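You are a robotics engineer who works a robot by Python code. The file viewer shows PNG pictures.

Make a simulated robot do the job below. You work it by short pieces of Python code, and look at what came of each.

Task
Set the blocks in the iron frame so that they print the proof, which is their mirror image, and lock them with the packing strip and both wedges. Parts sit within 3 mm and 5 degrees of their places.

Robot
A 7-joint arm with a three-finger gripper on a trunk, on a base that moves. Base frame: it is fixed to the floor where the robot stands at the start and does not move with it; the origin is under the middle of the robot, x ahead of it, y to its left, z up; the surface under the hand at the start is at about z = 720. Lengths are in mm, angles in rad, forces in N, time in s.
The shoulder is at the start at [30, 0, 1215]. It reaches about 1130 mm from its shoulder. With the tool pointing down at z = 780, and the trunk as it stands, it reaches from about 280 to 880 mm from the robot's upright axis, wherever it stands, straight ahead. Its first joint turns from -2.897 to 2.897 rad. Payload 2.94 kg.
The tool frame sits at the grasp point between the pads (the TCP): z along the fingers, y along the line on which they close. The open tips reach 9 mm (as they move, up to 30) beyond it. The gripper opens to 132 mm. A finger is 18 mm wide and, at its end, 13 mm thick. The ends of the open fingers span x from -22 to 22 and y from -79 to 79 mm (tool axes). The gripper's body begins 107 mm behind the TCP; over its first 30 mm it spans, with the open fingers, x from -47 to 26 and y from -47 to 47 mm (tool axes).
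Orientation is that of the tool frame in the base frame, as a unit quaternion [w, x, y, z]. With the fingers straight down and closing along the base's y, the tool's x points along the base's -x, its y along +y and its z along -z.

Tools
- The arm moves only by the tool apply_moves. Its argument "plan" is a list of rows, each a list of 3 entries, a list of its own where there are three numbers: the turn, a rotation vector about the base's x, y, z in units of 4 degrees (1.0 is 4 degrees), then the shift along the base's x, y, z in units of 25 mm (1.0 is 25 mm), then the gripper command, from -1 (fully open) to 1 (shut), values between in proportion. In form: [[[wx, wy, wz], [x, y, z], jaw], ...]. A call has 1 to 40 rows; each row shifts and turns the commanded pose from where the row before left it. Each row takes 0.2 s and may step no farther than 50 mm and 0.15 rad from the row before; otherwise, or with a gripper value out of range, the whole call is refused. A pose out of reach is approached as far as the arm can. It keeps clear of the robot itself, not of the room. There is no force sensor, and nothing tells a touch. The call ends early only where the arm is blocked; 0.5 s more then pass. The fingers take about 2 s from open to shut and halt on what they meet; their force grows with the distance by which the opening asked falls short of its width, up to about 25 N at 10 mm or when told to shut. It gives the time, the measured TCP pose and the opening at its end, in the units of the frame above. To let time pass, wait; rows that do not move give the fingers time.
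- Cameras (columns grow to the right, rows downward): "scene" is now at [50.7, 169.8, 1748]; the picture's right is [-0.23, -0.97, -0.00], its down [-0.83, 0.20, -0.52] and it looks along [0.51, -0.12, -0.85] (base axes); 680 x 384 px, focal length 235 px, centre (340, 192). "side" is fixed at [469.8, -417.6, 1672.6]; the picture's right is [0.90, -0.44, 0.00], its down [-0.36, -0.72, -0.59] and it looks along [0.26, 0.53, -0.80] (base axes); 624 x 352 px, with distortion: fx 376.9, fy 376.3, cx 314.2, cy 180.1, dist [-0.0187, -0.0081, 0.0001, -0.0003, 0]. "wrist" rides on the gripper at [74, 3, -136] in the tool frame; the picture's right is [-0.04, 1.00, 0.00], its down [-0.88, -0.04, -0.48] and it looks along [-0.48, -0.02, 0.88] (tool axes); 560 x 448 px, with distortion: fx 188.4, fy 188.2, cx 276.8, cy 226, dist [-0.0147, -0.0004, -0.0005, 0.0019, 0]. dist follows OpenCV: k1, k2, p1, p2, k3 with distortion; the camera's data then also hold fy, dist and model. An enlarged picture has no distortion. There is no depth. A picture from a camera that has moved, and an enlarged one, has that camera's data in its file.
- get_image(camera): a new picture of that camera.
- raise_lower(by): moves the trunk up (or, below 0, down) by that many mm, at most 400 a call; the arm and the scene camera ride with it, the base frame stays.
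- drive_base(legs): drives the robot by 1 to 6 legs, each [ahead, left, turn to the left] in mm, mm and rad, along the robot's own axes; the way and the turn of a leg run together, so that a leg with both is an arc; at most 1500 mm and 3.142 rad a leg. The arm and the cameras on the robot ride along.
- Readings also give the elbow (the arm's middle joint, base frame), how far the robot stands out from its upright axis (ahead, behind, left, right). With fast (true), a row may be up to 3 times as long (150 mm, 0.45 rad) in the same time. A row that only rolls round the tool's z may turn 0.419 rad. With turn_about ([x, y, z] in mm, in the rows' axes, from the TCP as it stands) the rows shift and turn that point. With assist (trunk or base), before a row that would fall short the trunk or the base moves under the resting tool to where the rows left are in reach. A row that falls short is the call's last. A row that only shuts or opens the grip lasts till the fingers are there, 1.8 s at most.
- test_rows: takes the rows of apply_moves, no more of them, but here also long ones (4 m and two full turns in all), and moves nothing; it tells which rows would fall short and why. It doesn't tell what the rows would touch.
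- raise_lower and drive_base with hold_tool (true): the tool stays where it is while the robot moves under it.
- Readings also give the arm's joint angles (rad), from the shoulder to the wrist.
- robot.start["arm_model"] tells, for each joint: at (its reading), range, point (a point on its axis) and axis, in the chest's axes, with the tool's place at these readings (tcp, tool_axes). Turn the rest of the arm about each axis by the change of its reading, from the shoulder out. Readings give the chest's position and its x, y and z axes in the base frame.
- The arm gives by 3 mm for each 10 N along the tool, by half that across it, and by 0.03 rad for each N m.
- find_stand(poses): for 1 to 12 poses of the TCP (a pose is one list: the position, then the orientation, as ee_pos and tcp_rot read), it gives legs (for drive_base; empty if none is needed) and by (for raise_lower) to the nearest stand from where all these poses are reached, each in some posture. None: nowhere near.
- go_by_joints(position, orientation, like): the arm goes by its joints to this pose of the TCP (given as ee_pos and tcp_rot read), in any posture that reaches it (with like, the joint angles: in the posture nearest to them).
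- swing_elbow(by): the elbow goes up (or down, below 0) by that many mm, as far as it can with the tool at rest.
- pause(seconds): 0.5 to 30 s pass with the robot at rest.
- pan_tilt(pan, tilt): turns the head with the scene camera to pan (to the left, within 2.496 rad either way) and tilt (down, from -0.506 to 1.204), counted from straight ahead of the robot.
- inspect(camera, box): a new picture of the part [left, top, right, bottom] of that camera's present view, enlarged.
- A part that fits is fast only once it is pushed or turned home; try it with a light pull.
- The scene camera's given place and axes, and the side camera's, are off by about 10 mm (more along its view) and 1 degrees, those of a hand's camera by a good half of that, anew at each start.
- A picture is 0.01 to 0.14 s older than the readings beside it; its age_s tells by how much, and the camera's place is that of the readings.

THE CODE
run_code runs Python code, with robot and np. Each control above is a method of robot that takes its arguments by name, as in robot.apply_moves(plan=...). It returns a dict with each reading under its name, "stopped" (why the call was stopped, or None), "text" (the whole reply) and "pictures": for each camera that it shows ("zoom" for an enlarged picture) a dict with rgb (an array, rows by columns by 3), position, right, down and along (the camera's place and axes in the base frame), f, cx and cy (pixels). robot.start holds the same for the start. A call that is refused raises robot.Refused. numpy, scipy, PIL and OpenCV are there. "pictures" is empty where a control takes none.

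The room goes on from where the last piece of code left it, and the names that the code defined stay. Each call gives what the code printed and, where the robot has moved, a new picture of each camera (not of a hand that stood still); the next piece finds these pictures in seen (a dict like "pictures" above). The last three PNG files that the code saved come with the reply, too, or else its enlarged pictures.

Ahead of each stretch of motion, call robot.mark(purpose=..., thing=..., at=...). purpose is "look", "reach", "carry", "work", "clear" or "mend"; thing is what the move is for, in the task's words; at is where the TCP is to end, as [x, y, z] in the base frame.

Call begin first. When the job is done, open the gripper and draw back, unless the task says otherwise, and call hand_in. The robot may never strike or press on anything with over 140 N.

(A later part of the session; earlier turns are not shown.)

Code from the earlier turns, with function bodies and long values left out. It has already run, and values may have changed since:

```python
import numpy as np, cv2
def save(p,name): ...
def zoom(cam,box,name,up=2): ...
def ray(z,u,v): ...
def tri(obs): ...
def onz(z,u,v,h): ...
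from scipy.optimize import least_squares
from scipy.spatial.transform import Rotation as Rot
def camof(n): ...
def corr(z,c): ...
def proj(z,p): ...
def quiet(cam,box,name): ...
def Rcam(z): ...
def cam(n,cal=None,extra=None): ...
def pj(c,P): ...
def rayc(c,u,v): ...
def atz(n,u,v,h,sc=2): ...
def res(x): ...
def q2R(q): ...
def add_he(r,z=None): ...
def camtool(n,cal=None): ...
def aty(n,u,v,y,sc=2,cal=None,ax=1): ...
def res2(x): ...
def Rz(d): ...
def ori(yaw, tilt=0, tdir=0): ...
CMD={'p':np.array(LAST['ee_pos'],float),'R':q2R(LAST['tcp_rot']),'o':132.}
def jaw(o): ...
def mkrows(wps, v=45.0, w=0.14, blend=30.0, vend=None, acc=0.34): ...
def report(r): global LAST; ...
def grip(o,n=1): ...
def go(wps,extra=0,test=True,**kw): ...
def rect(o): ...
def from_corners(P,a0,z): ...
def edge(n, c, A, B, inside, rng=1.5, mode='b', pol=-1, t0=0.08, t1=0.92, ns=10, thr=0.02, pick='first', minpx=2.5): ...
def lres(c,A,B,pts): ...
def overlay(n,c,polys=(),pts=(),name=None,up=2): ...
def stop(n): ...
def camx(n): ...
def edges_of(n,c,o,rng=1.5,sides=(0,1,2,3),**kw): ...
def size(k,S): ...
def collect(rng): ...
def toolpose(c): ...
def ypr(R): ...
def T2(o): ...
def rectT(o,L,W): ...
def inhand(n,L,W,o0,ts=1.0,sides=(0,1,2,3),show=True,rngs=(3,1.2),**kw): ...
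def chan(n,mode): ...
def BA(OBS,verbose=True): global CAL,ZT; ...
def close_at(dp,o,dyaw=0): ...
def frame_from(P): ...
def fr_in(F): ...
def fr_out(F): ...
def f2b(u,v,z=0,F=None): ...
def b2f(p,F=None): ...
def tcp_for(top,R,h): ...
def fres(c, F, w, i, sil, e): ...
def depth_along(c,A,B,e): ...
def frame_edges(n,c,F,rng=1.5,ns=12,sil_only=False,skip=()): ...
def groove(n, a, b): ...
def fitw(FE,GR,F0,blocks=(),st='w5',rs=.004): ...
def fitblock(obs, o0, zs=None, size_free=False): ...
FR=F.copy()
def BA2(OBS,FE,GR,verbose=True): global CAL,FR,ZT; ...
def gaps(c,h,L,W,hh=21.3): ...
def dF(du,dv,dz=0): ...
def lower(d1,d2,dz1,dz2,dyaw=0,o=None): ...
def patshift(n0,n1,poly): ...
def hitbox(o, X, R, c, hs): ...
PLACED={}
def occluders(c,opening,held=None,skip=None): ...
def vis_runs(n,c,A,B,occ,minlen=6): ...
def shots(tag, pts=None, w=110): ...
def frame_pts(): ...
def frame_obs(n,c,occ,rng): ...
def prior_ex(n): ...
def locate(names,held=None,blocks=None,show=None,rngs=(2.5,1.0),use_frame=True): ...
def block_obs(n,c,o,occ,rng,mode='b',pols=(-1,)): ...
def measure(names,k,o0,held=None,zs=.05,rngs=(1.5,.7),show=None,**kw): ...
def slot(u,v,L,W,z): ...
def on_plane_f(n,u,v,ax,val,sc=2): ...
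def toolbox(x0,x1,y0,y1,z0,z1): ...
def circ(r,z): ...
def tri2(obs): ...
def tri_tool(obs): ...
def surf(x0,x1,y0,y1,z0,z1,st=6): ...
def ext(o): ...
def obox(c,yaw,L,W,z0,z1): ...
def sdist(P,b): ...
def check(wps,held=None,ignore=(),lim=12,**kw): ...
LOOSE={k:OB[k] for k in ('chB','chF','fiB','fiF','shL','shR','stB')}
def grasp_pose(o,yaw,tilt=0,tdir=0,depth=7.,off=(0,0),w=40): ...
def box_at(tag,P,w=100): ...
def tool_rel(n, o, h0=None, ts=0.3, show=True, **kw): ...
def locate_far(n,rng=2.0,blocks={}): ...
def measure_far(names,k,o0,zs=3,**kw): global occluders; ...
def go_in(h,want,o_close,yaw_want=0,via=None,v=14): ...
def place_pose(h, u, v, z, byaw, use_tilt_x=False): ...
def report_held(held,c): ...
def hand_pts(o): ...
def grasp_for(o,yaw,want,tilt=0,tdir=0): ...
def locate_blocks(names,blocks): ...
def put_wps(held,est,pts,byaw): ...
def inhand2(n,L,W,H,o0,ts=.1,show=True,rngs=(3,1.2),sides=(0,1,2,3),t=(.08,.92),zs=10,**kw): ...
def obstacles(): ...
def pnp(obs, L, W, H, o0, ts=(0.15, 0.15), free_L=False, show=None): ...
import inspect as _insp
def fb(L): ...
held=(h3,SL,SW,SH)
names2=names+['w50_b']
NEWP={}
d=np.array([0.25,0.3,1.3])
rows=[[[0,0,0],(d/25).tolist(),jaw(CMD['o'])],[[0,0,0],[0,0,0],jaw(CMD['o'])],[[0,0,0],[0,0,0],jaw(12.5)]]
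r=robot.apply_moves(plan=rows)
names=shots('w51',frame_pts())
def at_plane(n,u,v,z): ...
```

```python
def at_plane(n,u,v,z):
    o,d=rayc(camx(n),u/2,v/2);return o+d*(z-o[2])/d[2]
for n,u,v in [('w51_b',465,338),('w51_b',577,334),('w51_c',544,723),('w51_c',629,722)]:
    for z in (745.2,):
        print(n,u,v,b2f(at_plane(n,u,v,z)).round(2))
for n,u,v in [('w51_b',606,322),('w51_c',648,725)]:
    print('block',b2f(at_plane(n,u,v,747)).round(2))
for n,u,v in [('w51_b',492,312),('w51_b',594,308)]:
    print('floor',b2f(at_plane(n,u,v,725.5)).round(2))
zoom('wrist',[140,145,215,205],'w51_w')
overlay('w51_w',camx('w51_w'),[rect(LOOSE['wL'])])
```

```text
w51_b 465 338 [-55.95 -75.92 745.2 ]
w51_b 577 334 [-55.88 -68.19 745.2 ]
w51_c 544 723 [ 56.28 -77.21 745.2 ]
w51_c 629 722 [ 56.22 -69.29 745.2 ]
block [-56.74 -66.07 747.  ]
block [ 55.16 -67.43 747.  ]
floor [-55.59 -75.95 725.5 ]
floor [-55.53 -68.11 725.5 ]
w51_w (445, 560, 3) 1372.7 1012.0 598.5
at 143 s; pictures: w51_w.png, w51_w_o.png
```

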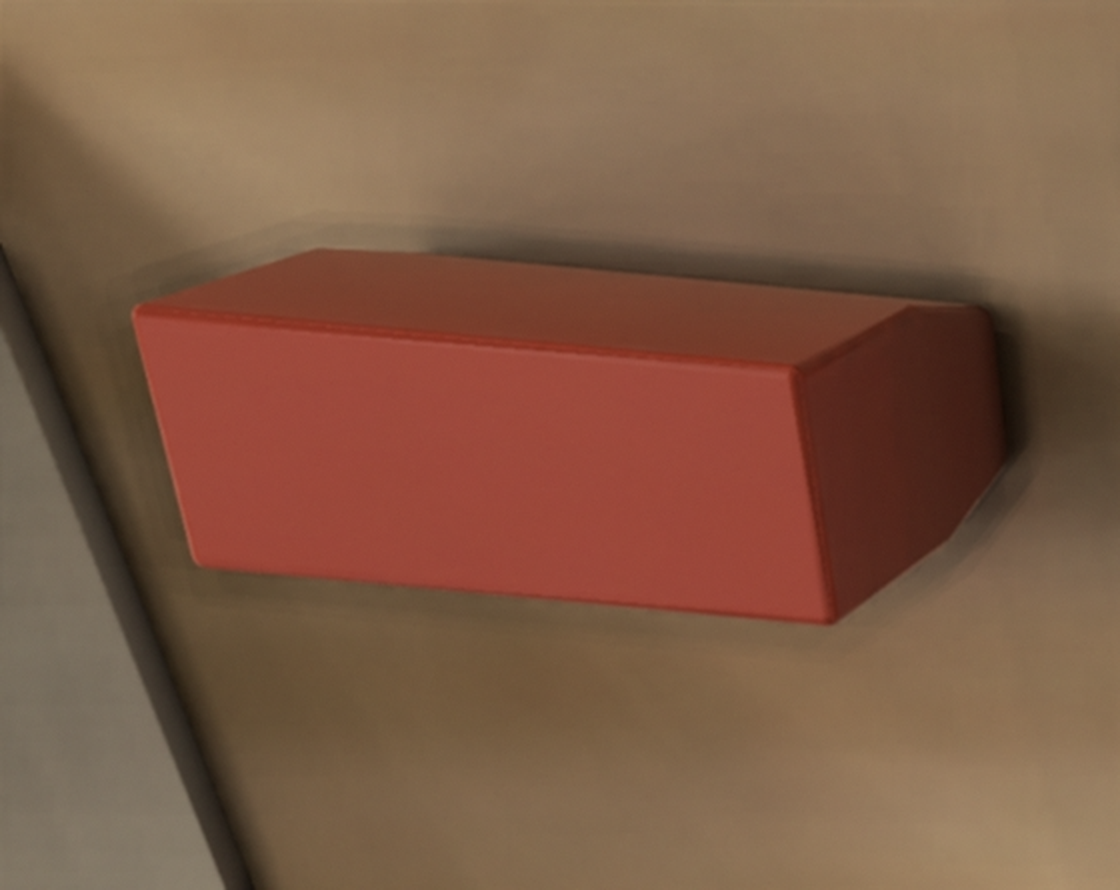

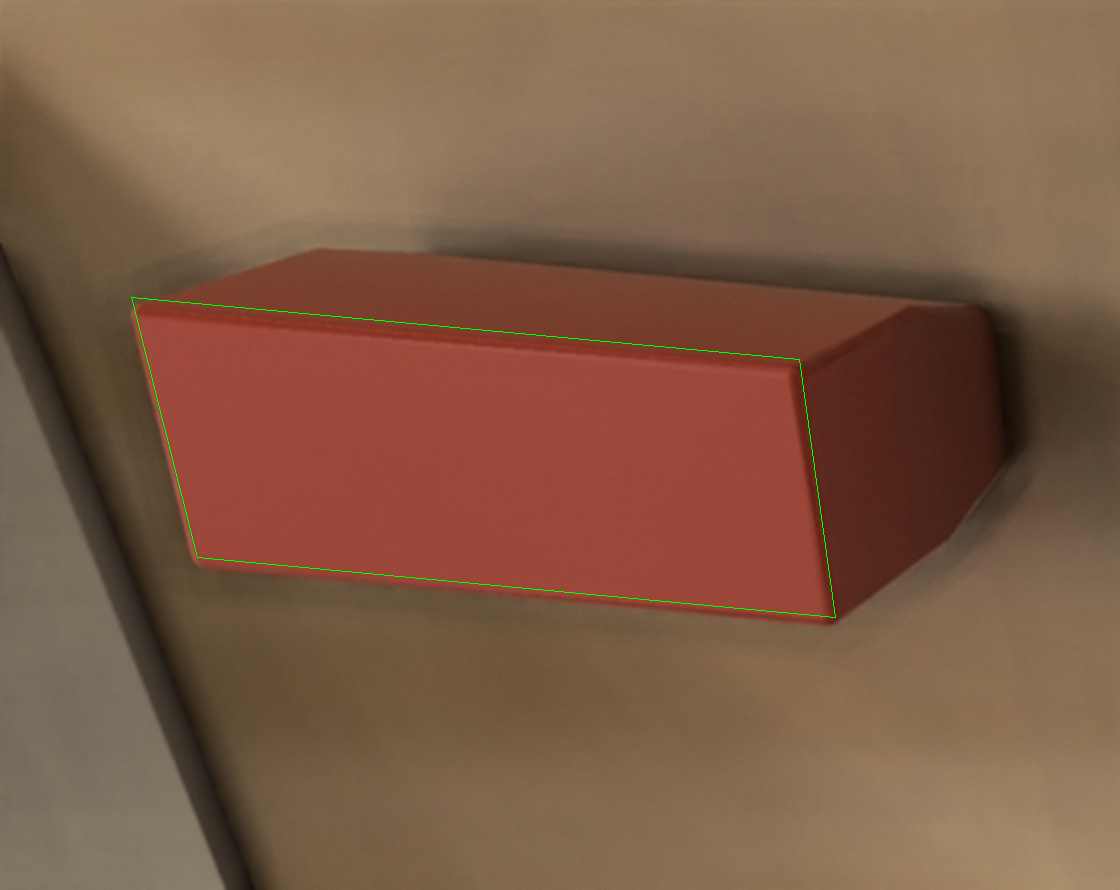

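```python
for n,u,v,z in [('w51_w',133,306,748),('w51_w',800,366,748),('w51_w',835,625,748),('w51_w',195,567,748),('w51_w',988,305,719.5),('w51_w',1009,462,719.5)]:
    print(at_plane(n,u,v,z).round(2))
Pq=np.array([at_plane('w51_w',u,v,748) for u,v in [(133,305),(800,365),(835,625),(195,567)]])
LOOSE['wL'][:2]=Pq.mean(0)[:2];print(LOOSE['wL'])
c0=f2b(0.2,-72.65,745.8)
PLACED['strip']=np.array([c0[0],c0[1],FR[2]-0.6,111.3,7.8,745.8])
WL_,WW_,WH_=39.6,15.6,28.5
hov,Rh=grasp_for(LOOSE['wL'],LOOSE['wL'][2]+90,[0,0,44.7])
W=[(CMD['p']+[0,0,24],CMD['R'],12.5),((CMD['p']+hov)/2+[0,0,18],ori(40),24),(hov,Rh,30)]
print(hov)
check(W,lim=25,acc=.3,blend=20)
```

```text
[555.22 325.88 748.  ]
[561.03 365.04 748.  ]
[576.6  362.63 748.  ]
[570.74 323.26 748.  ]
[563.29 364.77 719.5 ]
[573.93 363.5  719.5 ]
[565.87106928 344.21169503  -8.63        15.6         39.6        748.        ]
[566.37106928 343.61169503 790.9       ]
14 rows; every row is in reach {('fing', 'NR'): (8.3, 0.0), ('fing', 'MR'): (8.4, 0.0), ('fing', 'FR'): (8.7, 0.0), ('fing', 'strip'): (10.5, 0.0), ('fing', 'fR'): (18.9, 0.0), ('fing', 'lug0'): (18.4, 0.0), ('fing', 'wL'): (16.4, 0.93)}
at 143 s; pictures: scene, wrist, side
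```

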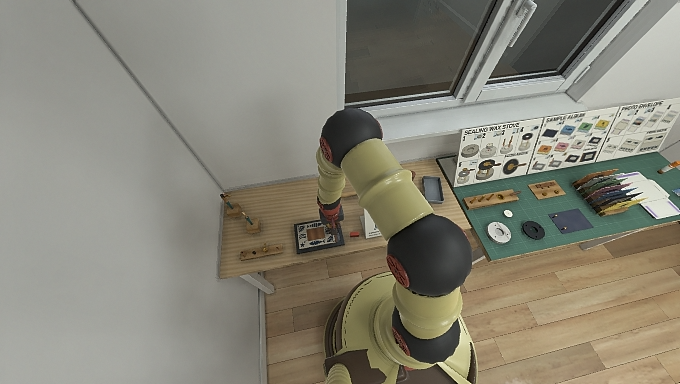

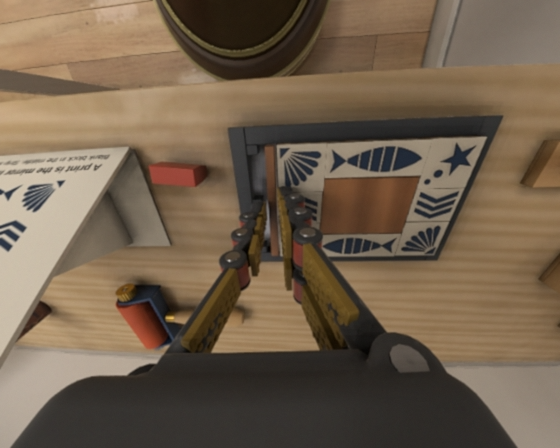

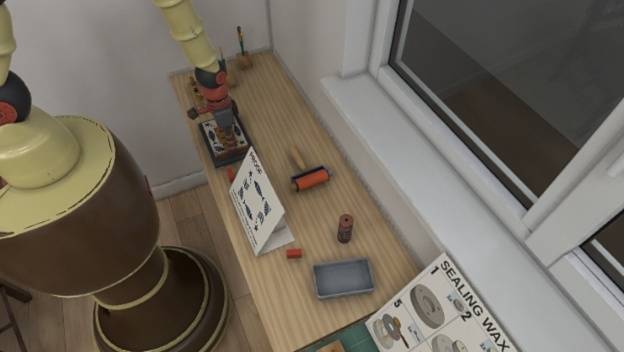

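```python
robot.mark(purpose='reach',thing='wedge',at=[float(x) for x in hov-[0,0,20]])
r=go(W,acc=.3,blend=20)
zoom('wrist',[226,160,320,235],'w52_a')
o=tool_rel('w52_a',LOOSE['wL']) if False else None
c=camx('w52_a') if False else cam('w52_a')
overlay('w52_a',c,[rect(LOOSE['wL'])])
```

```text
t 145.6 pos [566.0, 344.4, 791.9] err [-0.4  0.8  1. ] rot err deg [-0.17 -0.15  0.03] open 28.9 stopped None q [-0.044, 0.414, 0.754, 1.881, -0.019, 0.086, -1.358]
w52_a (445, 560, 3) 1113.4 303.0 391.8
at 146 s; pictures: scene, wrist, side, w52_a.png, w52_a_o.png
```

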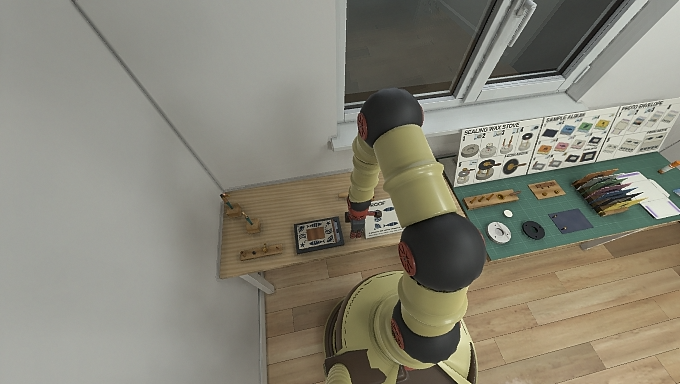

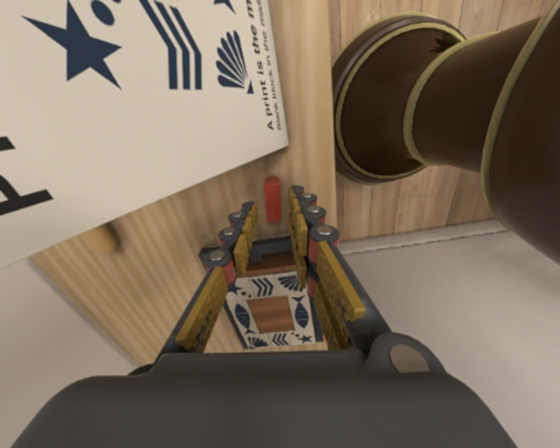

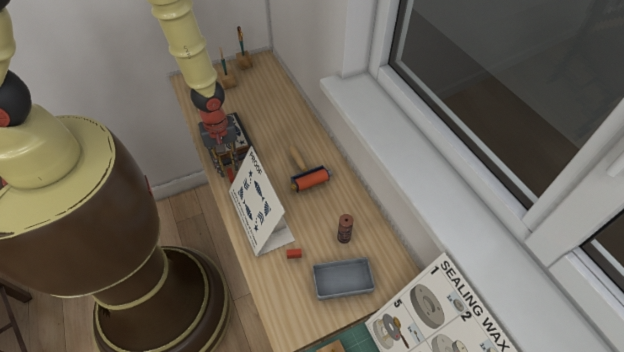

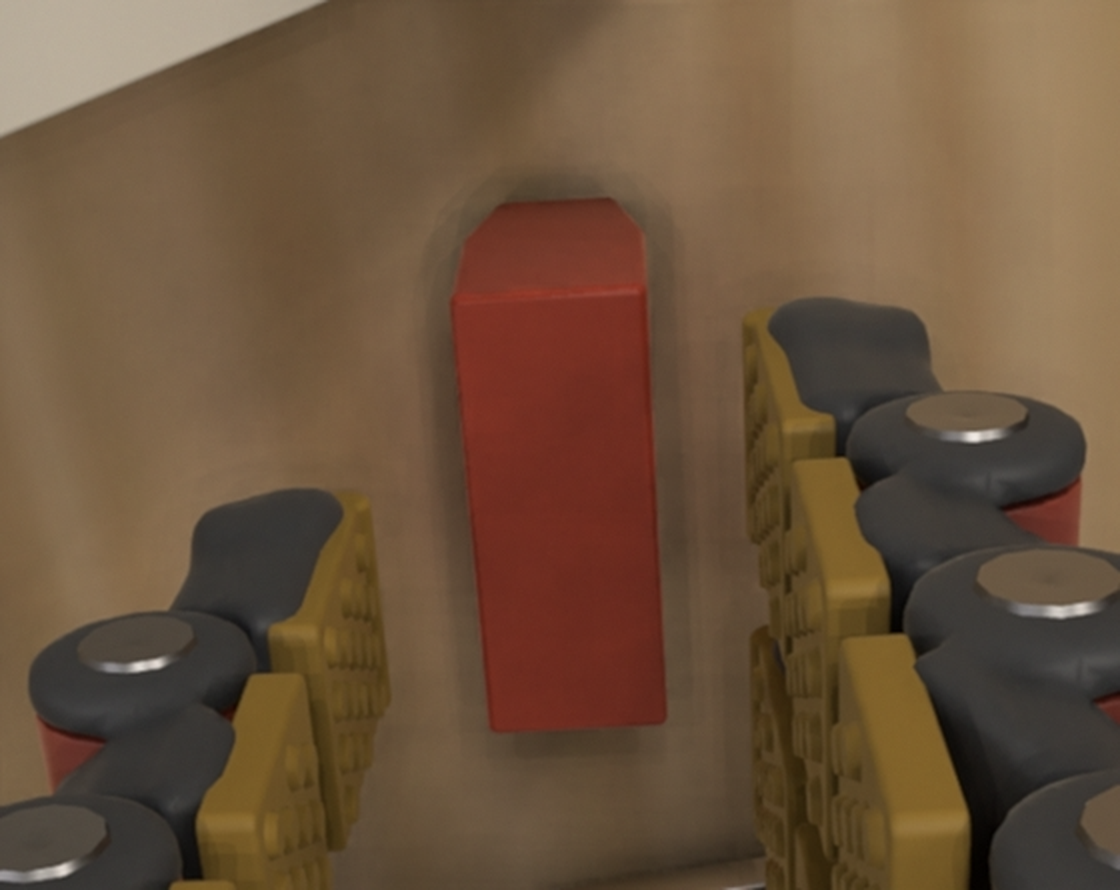

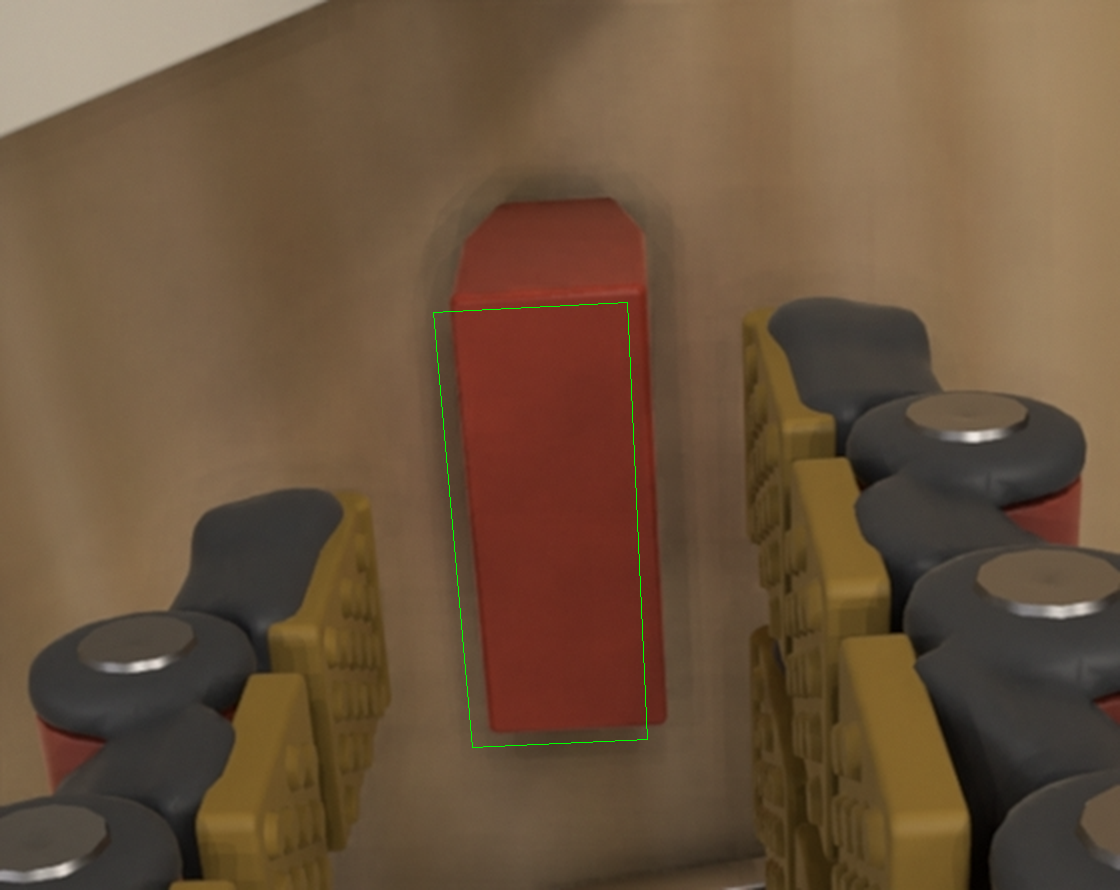

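```python
def wfit(obs,o0,L=39.6,W=15.6,H=28.5,Hs=18.5,Wb=11.,ts=(.2,.2),zs=10,free=False,show=None):
    def pt(x,k):
        sx,sy,lev=k;L_,W_,H_,Hs_,Wb_=x[6:11]
        q=[sx*L_/2,sy*(Wb_ if lev==2 else W_)/2,[0,Hs_,H_][lev]]
        return np.array(x[:3])+T2(x)@q
    d0=np.array([L,W,H,Hs,Wb]);sd=np.array([.01,.01,.01,3,3]) if not free else np.array([2,2,3,3,3.])
    def f(x): return np.concatenate([(pj(camtool(n),pt(x,k))-[u/2,v/2])/.7 for n,u,v,k in obs]+[(x[4:6]-np.array(o0[4:6]))/np.array(ts),[(x[2]-o0[2])/zs],(x[6:]-d0)/sd])
    s=least_squares(f,np.r_[o0,d0]);x=s.x;print('pose',x[:6].round(2),'dims',x[6:].round(2),'res',s.fun[:2*len(obs)].round(1))
    if show:
        overlay(show,camtool(show),[np.array([pt(x,k) for k in [(1,-1,0),(1,1,0),(-1,1,0),(-1,-1,0)]]),np.array([pt(x,k) for k in [(1,-1,0),(1,-1,1),(1,-1,2),(1,1,2),(1,1,1),(1,1,0)]])])
    return x[:6]
obs=[('w52_a',452,295,(1,-1,0)),('w52_a',646,285,(1,1,0)),('w52_a',490,733,(-1,-1,0)),('w52_a',667,723,(-1,1,0)),('w52_a',466,240,(1,-1,1)),('w52_a',644,234,(1,1,1)),('w52_a',503,204,(1,-1,2)),('w52_a',611,198,(1,1,2))]
hA=wfit(obs,[0,0,44.7,0,0,0],show='w52_a')
hB=wfit(obs,[0,0,44.7,0,0,0],zs=.01,free=True)
```

```text
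pose [ 0.38 -0.08 44.07 -0.   -0.06 -0.11] dims [39.6  15.6  28.5  16.17  9.91] res [ 0.5  0.3  0.5  0.4  0.5 -0.8 -0.7  0.7 -1.2  1.   0.  -1.4  0.1 -0.3  0.1 -0. ]
pose [ 0.13 -0.11 44.7   0.   -0.07 -0.06] dims [39.78 15.66 28.35 16.11  9.93] res [ 0.5  0.1  0.5  0.3  0.6 -0.7 -0.7  0.7 -1.2  1.   0.1 -1.4  0.1 -0.1  0.1  0.1]
at 146 s; pictures: w52_a_o.png
```

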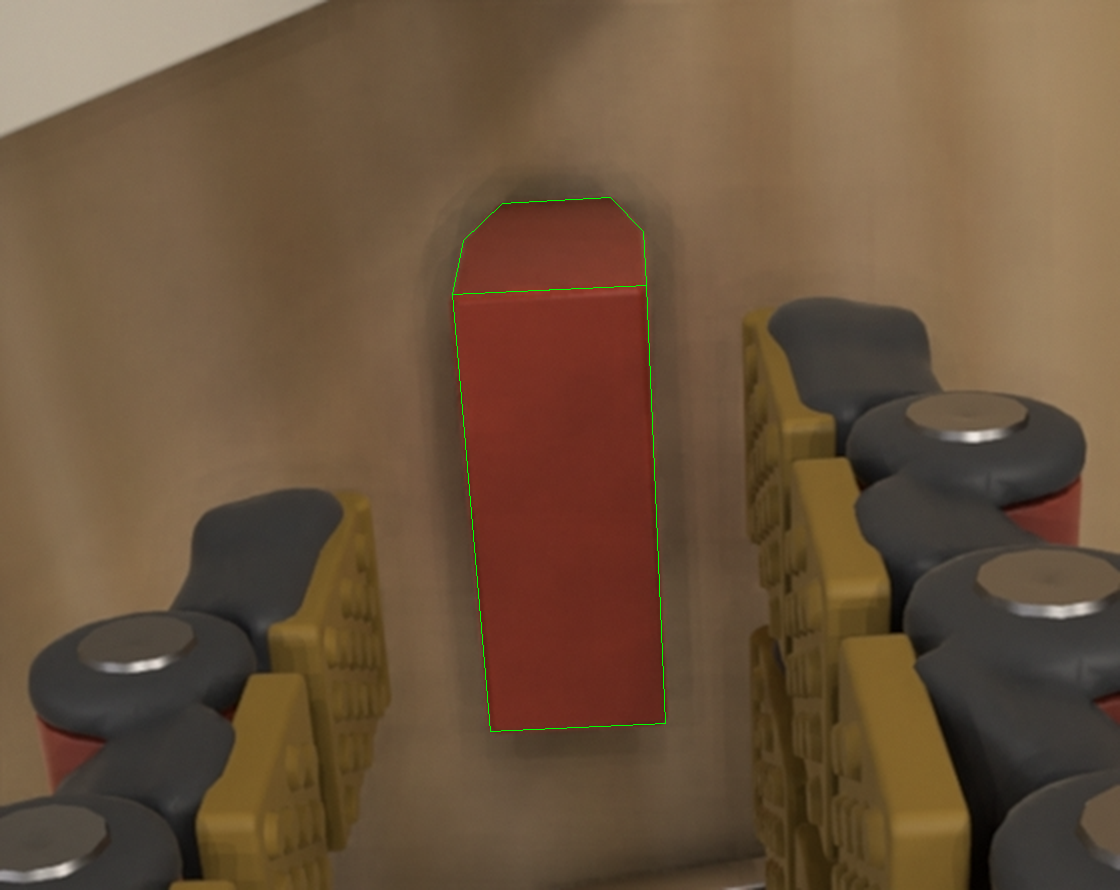

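```python
hh_=(hA+hB)/2
robot.mark(purpose='reach',thing='wedge',at=[float(x) for x in CMD['p']-[0,0,20]])
r=go_in(hh_,[0,0,24.4],8.0)
zoom('wrist',[226,160,320,235],'w53_a')
```

```text
t 148.2 pos [564.6, 344.4, 771.8] err [-1.8  1.1  0.9] rot err deg [-0.16  0.01 -0.13] open 15.9 stopped None q [-0.044, 0.456, 0.777, 1.847, -0.052, 0.059, -1.321]
w53_a (445, 560, 3) 1113.4 303.0 391.8
at 148 s; pictures: scene, wrist, side, w53_a.png
```

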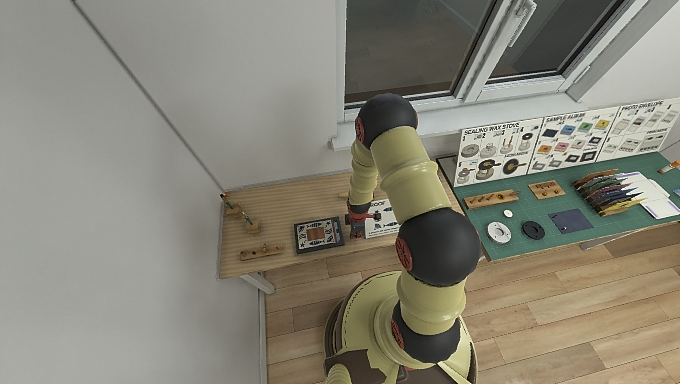

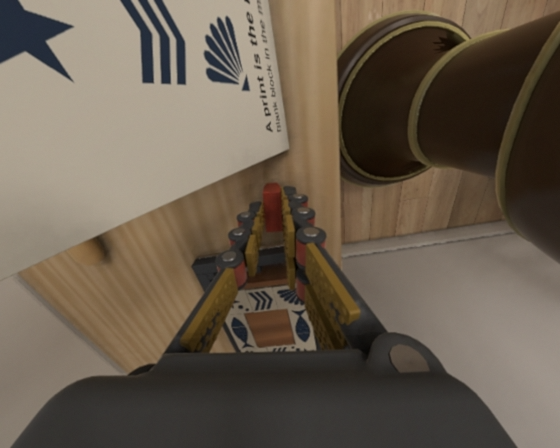

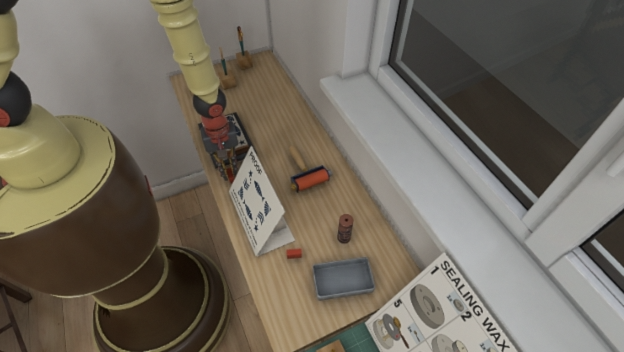

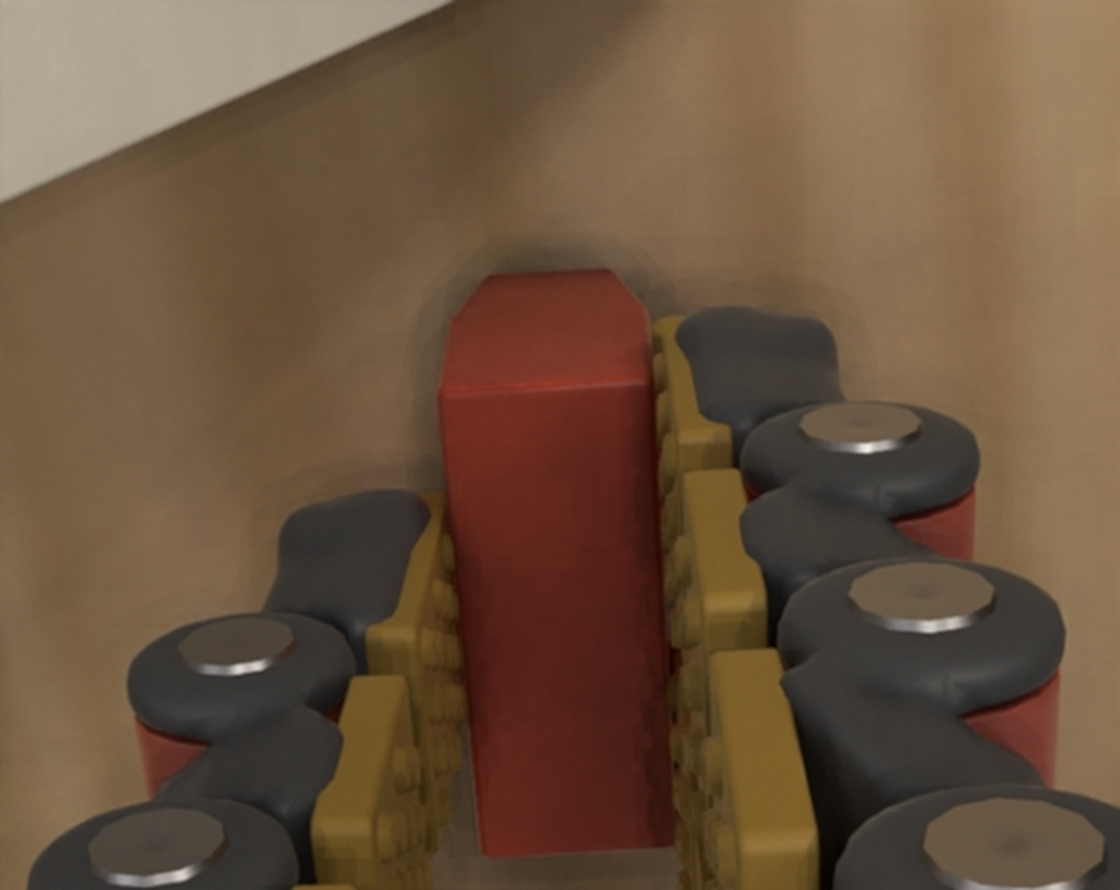

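```python
obs=[('w53_a',439,391,(1,-1,0)),('w53_a',654,380,(1,1,0)),('w53_a',482,858,(-1,-1,0)),('w53_a',675,847,(-1,1,0)),('w53_a',451,322,(1,-1,1)),('w53_a',649,311,(1,1,1)),('w53_a',488,276,(1,-1,2)),('w53_a',612,270,(1,1,2))]
WL_,WW_,WH_=39.7,15.65,28.4
hw=wfit(obs,[0,0,24.4,0,0,0],L=WL_,W=WW_,H=WH_,Hs=16.1,Wb=9.9,ts=(3,.3),show='w53_a')
held=(hw,WL_,WW_,WH_)
wl=LOOSE.pop('wL')
hov,Rt=place_pose(hw,-27.9,-84.5,751+WH_,0,True)
W=[(CMD['p']+[0,2,34],CMD['R'],CMD['o']),((CMD['p']+hov)/2+[0,0,26],ori(38),CMD['o']),(hov,Rt,CMD['o'])]
print(hov)
check(W,held,lim=14,acc=.3,blend=20)
```

```text
pose [-0.82  0.09 24.32  0.01  0.74  0.23] dims [39.7  15.65 28.4  16.43 10.41] res [ 0.3 -0.1  0.2 -0.6  0.4 -0.2 -0.4  0.6 -0.4 -0.1 -0.9  0.1  0.4  0.5  0.4 -0.1]
[574.59243064 418.25043158 801.91563167]
14 rows; every row is in reach {('held', 'table'): (6.7, 0.0), ('held', 'strip'): (5.2, 1.0), ('held', 'MR'): (9.6, 1.0), ('held', 'fR'): (12.5, 1.0), ('held', 'lug0'): (12.5, 1.0), ('held', 'lug2'): (12.5, 1.0), ('held', 'NR'): (11.1, 1.0)}
at 148 s; pictures: scene, wrist, side, w53_a_o.png
```

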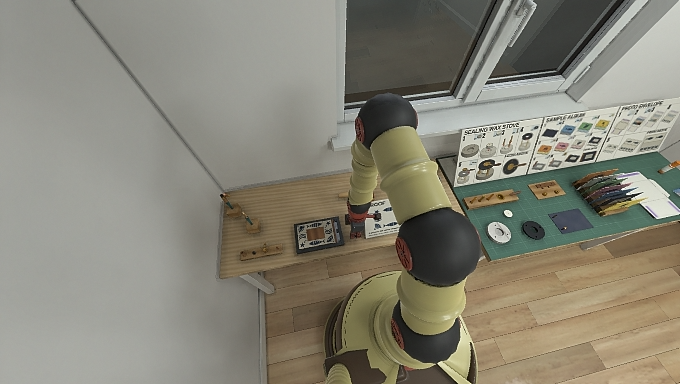

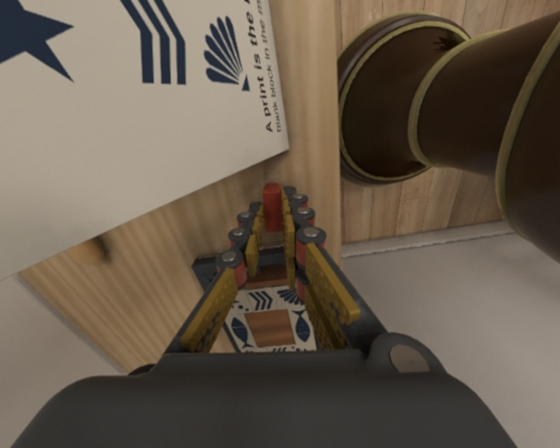

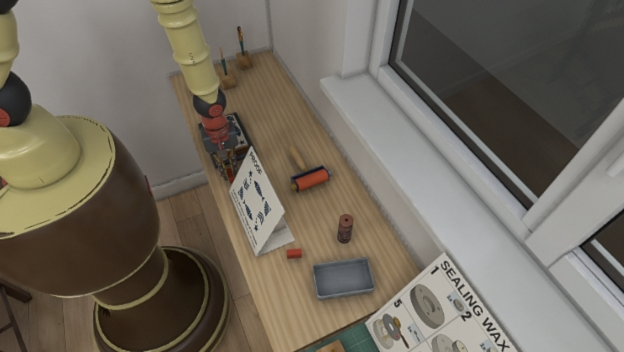

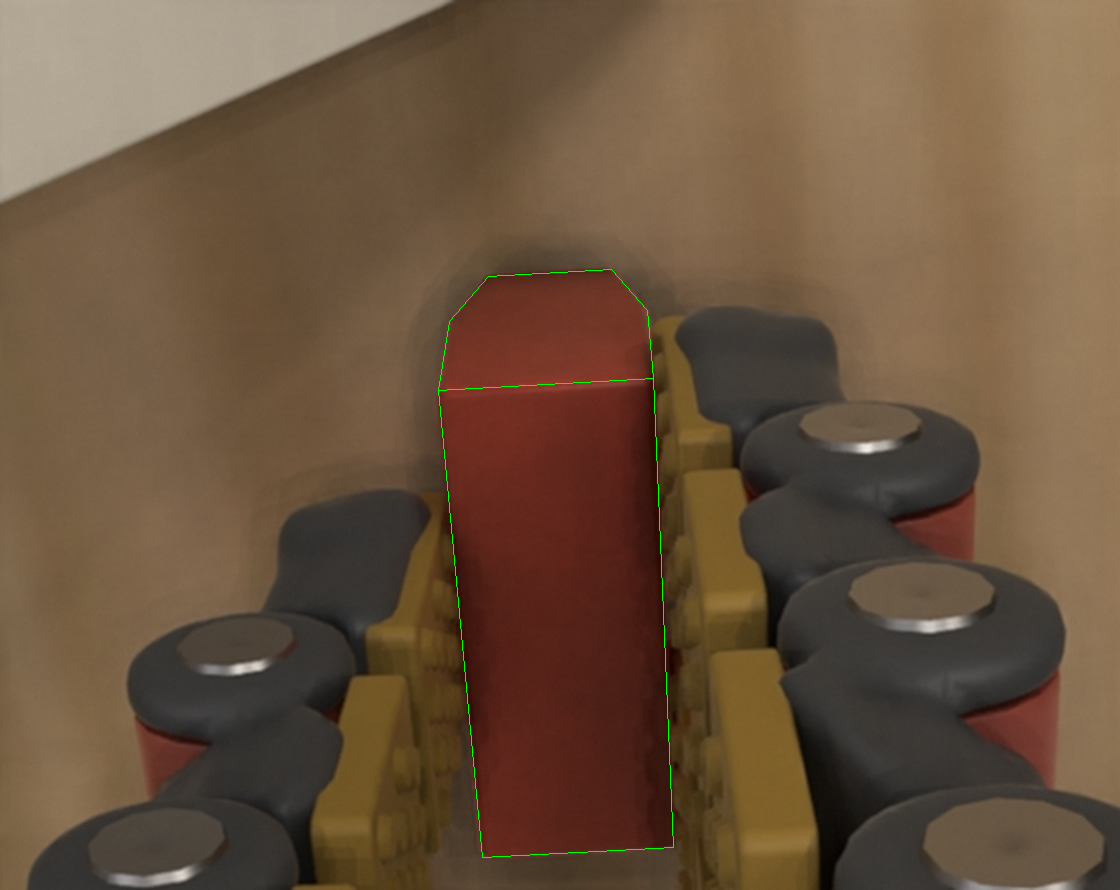

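```python
hov,Rt=place_pose(hw,-27.9,-85.0,743+WH_,0,False)
W=[(CMD['p']+[0,2,34],CMD['R'],CMD['o']),((CMD['p']+hov)/2+[0,0,30],ori(38),CMD['o']),(hov+[0,-1,15],Rt,CMD['o']),(hov,Rt,CMD['o'])]
check(W,held,lim=8,acc=.3,blend=14,vend=.15)
robot.mark(purpose='carry',thing='wedge',at=[float(x) for x in hov-[0,0,17.5]])
r=go(W,acc=.3,blend=14,vend=.15)
zoom('wrist',[226,160,320,235],'w54_a')
names=shots('w54',frame_pts())
est=locate(names,held,blocks={k:PLACED[k] for k in ['NL','FL','FM','NM']})
T,B,yw=report_held(held,camx(names[0]))
overlay('w54_a',camx('w54_a'),[fb([(-48.5,-92.88,738.5),(-7.3,-92.88,738.5),(-7.3,-82.9,738.5),(-48.5,-82.9,738.5)]),rect(PLACED['strip'])])
```

```text
16 rows; every row is in reach {('held', 'table'): (6.7, 0.0), ('held', 'strip'): (1.1, 1.0), ('held', 'fR'): (4.6, 1.0), ('held', 'lug0'): (4.5, 1.0), ('held', 'lug2'): (4.5, 1.0)}
t 151.8 pos [573.6, 419.3, 794.5] err [-1.   1.2  0.6] rot err deg [ 0.12 -0.12  0.06] open 15.9 stopped None q [-0.223, 0.421, 0.723, 1.871, 0.01, 0.119, 0.232]
w54_a (445, 560, 3) 1113.4 303.0 391.8
tool-cmd [-1.76  1.17  0.61] rot deg [ 0.11 -0.03  0.21] sd [0.09 0.12 0.1 ]
   [('1', 'o0', 6, -0.4), ('1', 'o1', 4, 0.1), ('2', 'o3', 14, 0.0), ('3', 'o0', 12, -0.0), ('3', 'o3', 8, 0.2), ('4', 'o1', 9, 0.0)] [('1', 'g1', -0.6), ('2', 'g3', 0.2), ('4', 'g1', -0.3)] [('1', 'b0', -0.4), ('1', 'b1', 0.0), ('2', 'b0', 0.2), ('2', 'b1', 0.5), ('2', 'b2', -0.1), ('2', 'b3', 0.0), ('2', 'b2', -0.3), ('2', 'b0', -0.3), ('2', 'b2', -0.1), ('2', 'b3', 1.4), ('3', 'b0', -0.2), ('3', 'b1', 0.1), ('3', 'b2', -0.0), ('3', 'b3', -0.1), ('3', 'b0', -0.1), ('3', 'b2', -0.2), ('3', 'b3', -0.0), ('4', 'b0', -0.2), ('4', 'b1', -0.0), ('4', 'b2', -0.2)]
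held bottom u -49.03..-9.27 v -92.63..-76.83 z 741.71..741.91 | top u -49.04..-9.29 v -92.31..-76.52 z 770.21 | yaw 0.21 centre [-29.15 -84.73 741.81]
  tips [[-52.0, -76.6, 765.2], [-8.0, -76.5, 765.4], [-38.9, -92.5, 765.3], [-20.9, -92.4, 765.3]]
at 152 s; pictures: scene, wrist, side, w54_a.png, w54_a_o.png
```

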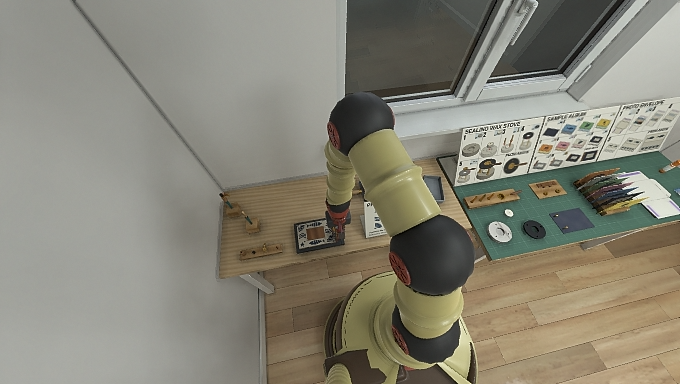

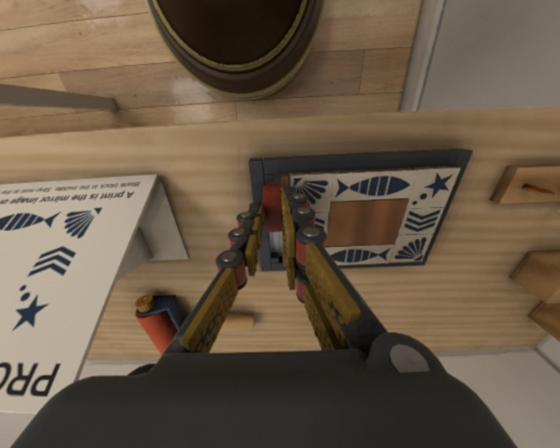

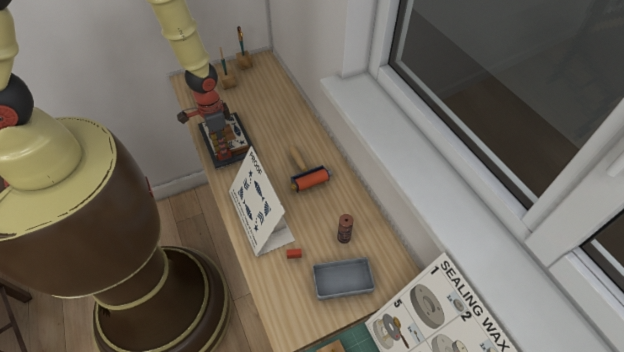

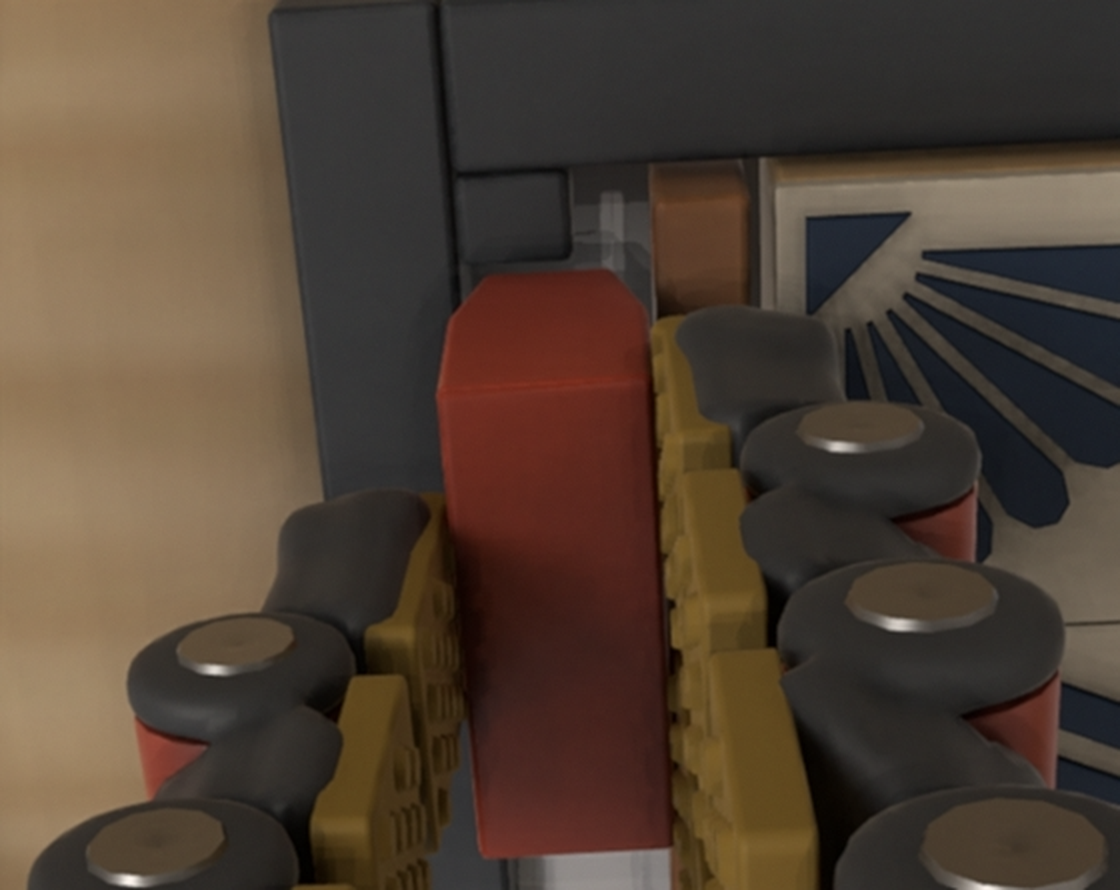

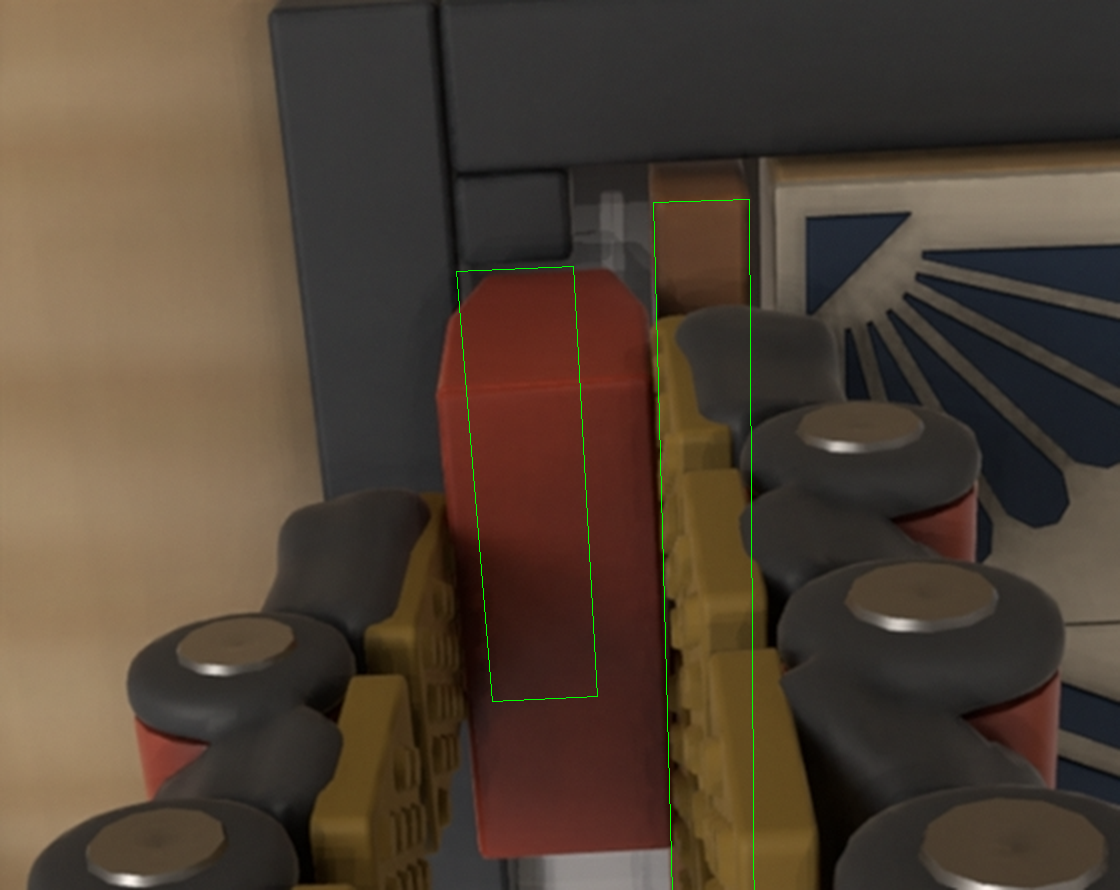

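```python
W=put_wps(held,est,[(-27.8,-84.4,740.5),(-27.8,-84.3,733)],0)
print([(w[0]-CMD['p']).round(2) for w in W],np.degrees(Rot.from_matrix(W[-1][1]@CMD['R'].T).as_rotvec()).round(2))
robot.mark(purpose='carry',thing='wedge',at=[float(x) for x in W[-1][0]-[0,0,7.5]])
r=go(W,v=3,w=.02,blend=1,acc=.5)
zoom('wrist',[226,160,320,235],'w55_a')
names=shots('w55',frame_pts())
est=locate(names,held,blocks={k:PLACED[k] for k in ['NL','FL','FM','NM']})
T,B,yw=report_held(held,camx(names[0]))
```

```text
[array([ 1.37, -0.28, -1.31]), array([ 1.37, -0.18, -8.81])] [ 0.63  0.01 -0.21]
t 153.1 pos [574.6, 418.2, 784.8] err [-1.4  0.3 -0.3] rot err deg [-0.06 -0.13  0.15] open 15.9 stopped None q [-0.215, 0.44, 0.731, 1.852, 0.077, 0.106, 0.164]
w55_a (445, 560, 3) 1113.4 303.0 391.8
tool-cmd [-1.5   0.39  0.21] rot deg [-0.15  0.02  0.13] sd [0.07 0.1  0.09]
   [('1', 'o0', 6, -0.3), ('2', 'o0', 13, -0.1), ('2', 'o3', 14, 0.1), ('3', 'o1', 8, 0.1), ('4', 'o3', 14, 0.0), ('5', 'o0', 13, 0.1), ('5', 'o3', 4, 0.3)] [('1', 'g1', -0.7), ('3', 'g1', -0.3), ('4', 'g3', 0.2)] [('1', 'b0', -0.3), ('2', 'b0', -0.0), ('2', 'b1', 0.3), ('2', 'b3', -0.1), ('2', 'b0', -0.1), ('2', 'b1', 0.1), ('2', 'b2', -0.2), ('2', 'b3', -0.1), ('2', 'b0', -0.0), ('2', 'b2', -0.4), ('2', 'b3', -0.0), ('2', 'b0', -0.4), ('3', 'b0', -0.1), ('3', 'b1', -0.0), ('3', 'b2', -0.3), ('4', 'b0', 0.1), ('4', 'b1', 0.4), ('4', 'b2', -0.1), ('4', 'b3', 0.1), ('4', 'b0', -0.3), ('4', 'b2', -0.1), ('4', 'b3', 1.4), ('5', 'b0', -0.4), ('5', 'b1', 0.4), ('5', 'b3', -0.1), ('5', 'b0', -0.3), ('5', 'b3', -0.1)]
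held bottom u -47.42..-7.70 v -93.16..-77.46 z 732.56..732.65 | top u -47.40..-7.68 v -93.03..-77.33 z 761.00 | yaw -0.08 centre [-27.56 -85.31 732.6 ]
  tips [[-50.3, -77.3, 756.1], [-6.3, -77.3, 756.2], [-37.4, -93.2, 756.0], [-19.4, -93.2, 756.1]]
at 153 s; pictures: scene, wrist, side, w55_a.png
```

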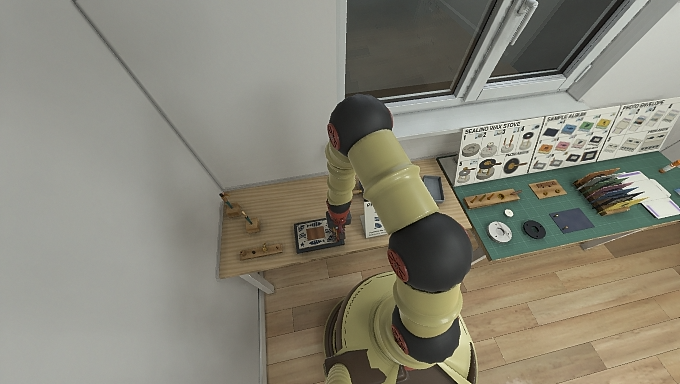

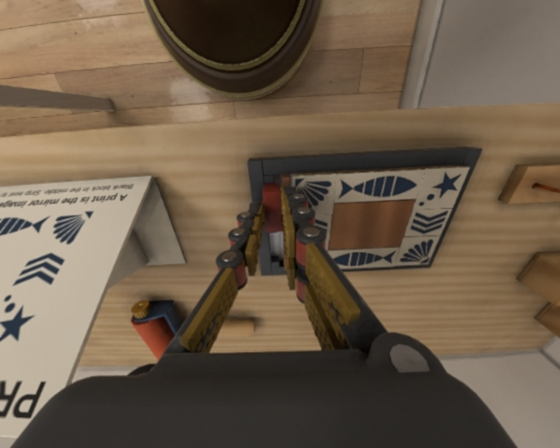

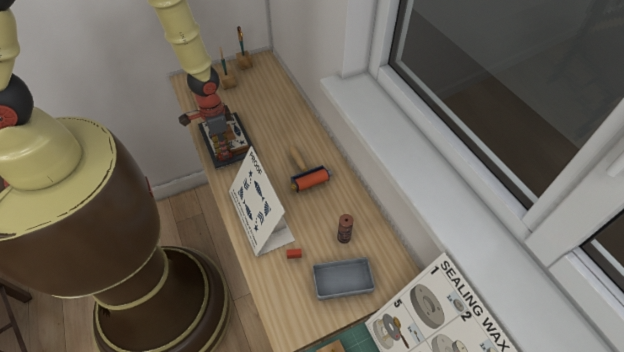

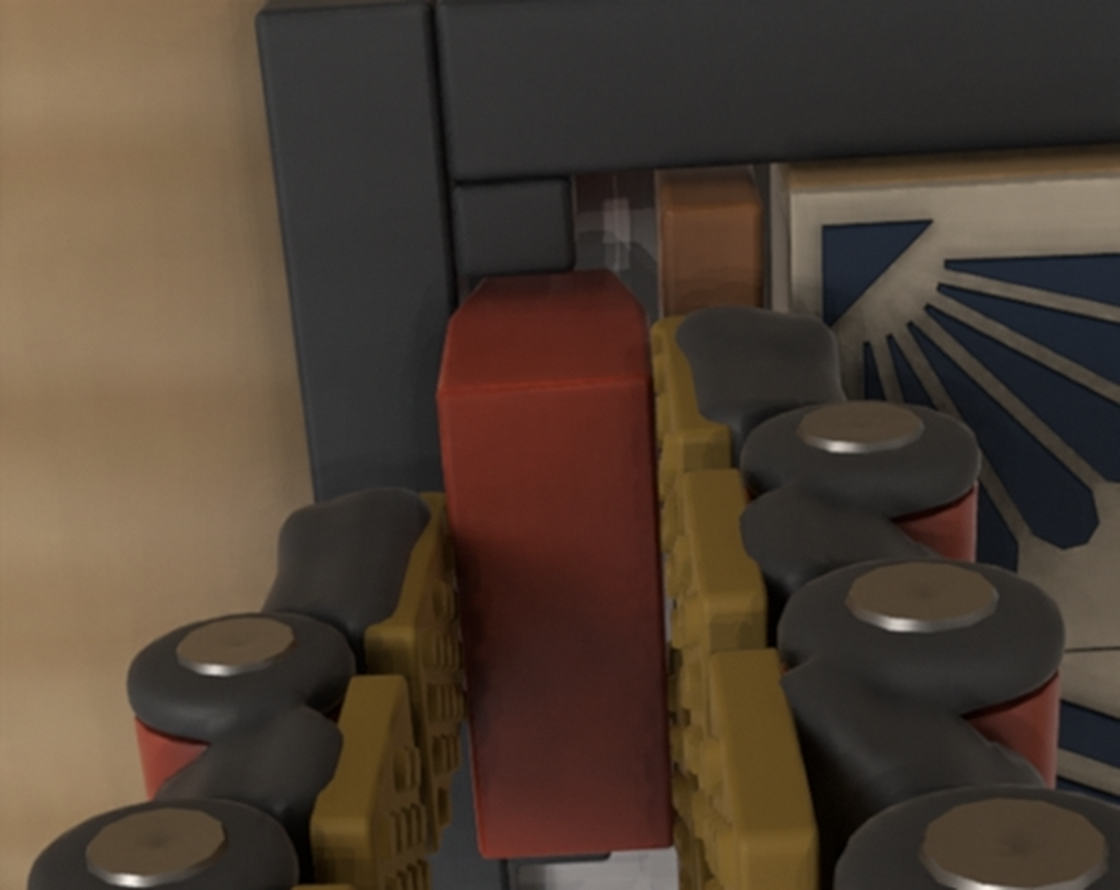

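```python
W=put_wps(held,est,[(-27.8,-84.3,729),(-27.8,-84.2,721.5)],0)
print([(w[0]-CMD['p']).round(2) for w in W],np.degrees(Rot.from_matrix(W[-1][1]@CMD['R'].T).as_rotvec()).round(2))
robot.mark(purpose='work',thing='wedge',at=[float(x) for x in W[-1][0]])
r=go(W,v=3,w=.02,blend=1,acc=.5)
zoom('wrist',[226,160,320,235],'w56_a')
names=shots('w56',frame_pts())
est=locate(names,held,rngs=(4,2.5,1))
T,B,yw=report_held(held,camx(names[0]))
```

```text
[array([-0.26,  0.78, -3.61]), array([ -0.26,   0.88, -11.11])] [ 0.25 -0.05  0.08]
t 154.2 pos [574.4, 419.1, 777.7] err [-1.3  0.3  3.7] rot err deg [-0.31 -0.09  0.08] open 15.9 stopped None q [-0.218, 0.457, 0.74, 1.836, 0.084, 0.099, 0.159]
w56_a (445, 560, 3) 1113.4 303.0 391.8
tool-cmd [-1.22  0.35  3.73] rot deg [-0.3   0.12  0.16] sd [0.33 0.22 0.14]
   [('1', 'o0', 6, 0.0), ('2', 'o0', 13, -0.2), ('2', 'o3', 14, 0.0), ('3', 'o1', 7, -0.1), ('4', 'o3', 14, -0.0), ('5', 'o0', 13, 0.2), ('5', 'o3', 4, 0.2)] [('1', 'g1', -0.1), ('3', 'g1', -0.2), ('4', 'g3', 0.3)] []
held bottom u -47.46..-7.76 v -92.20..-76.54 z 724.96..725.07 | top u -47.42..-7.71 v -92.13..-76.46 z 753.42 | yaw 0.03 centre [-27.61 -84.37 725.02]
  tips [[-50.4, -76.4, 748.5], [-6.4, -76.4, 748.7], [-37.4, -92.3, 748.4], [-19.4, -92.3, 748.5]]
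at 154 s; pictures: scene, wrist, side, w56_a.png
```

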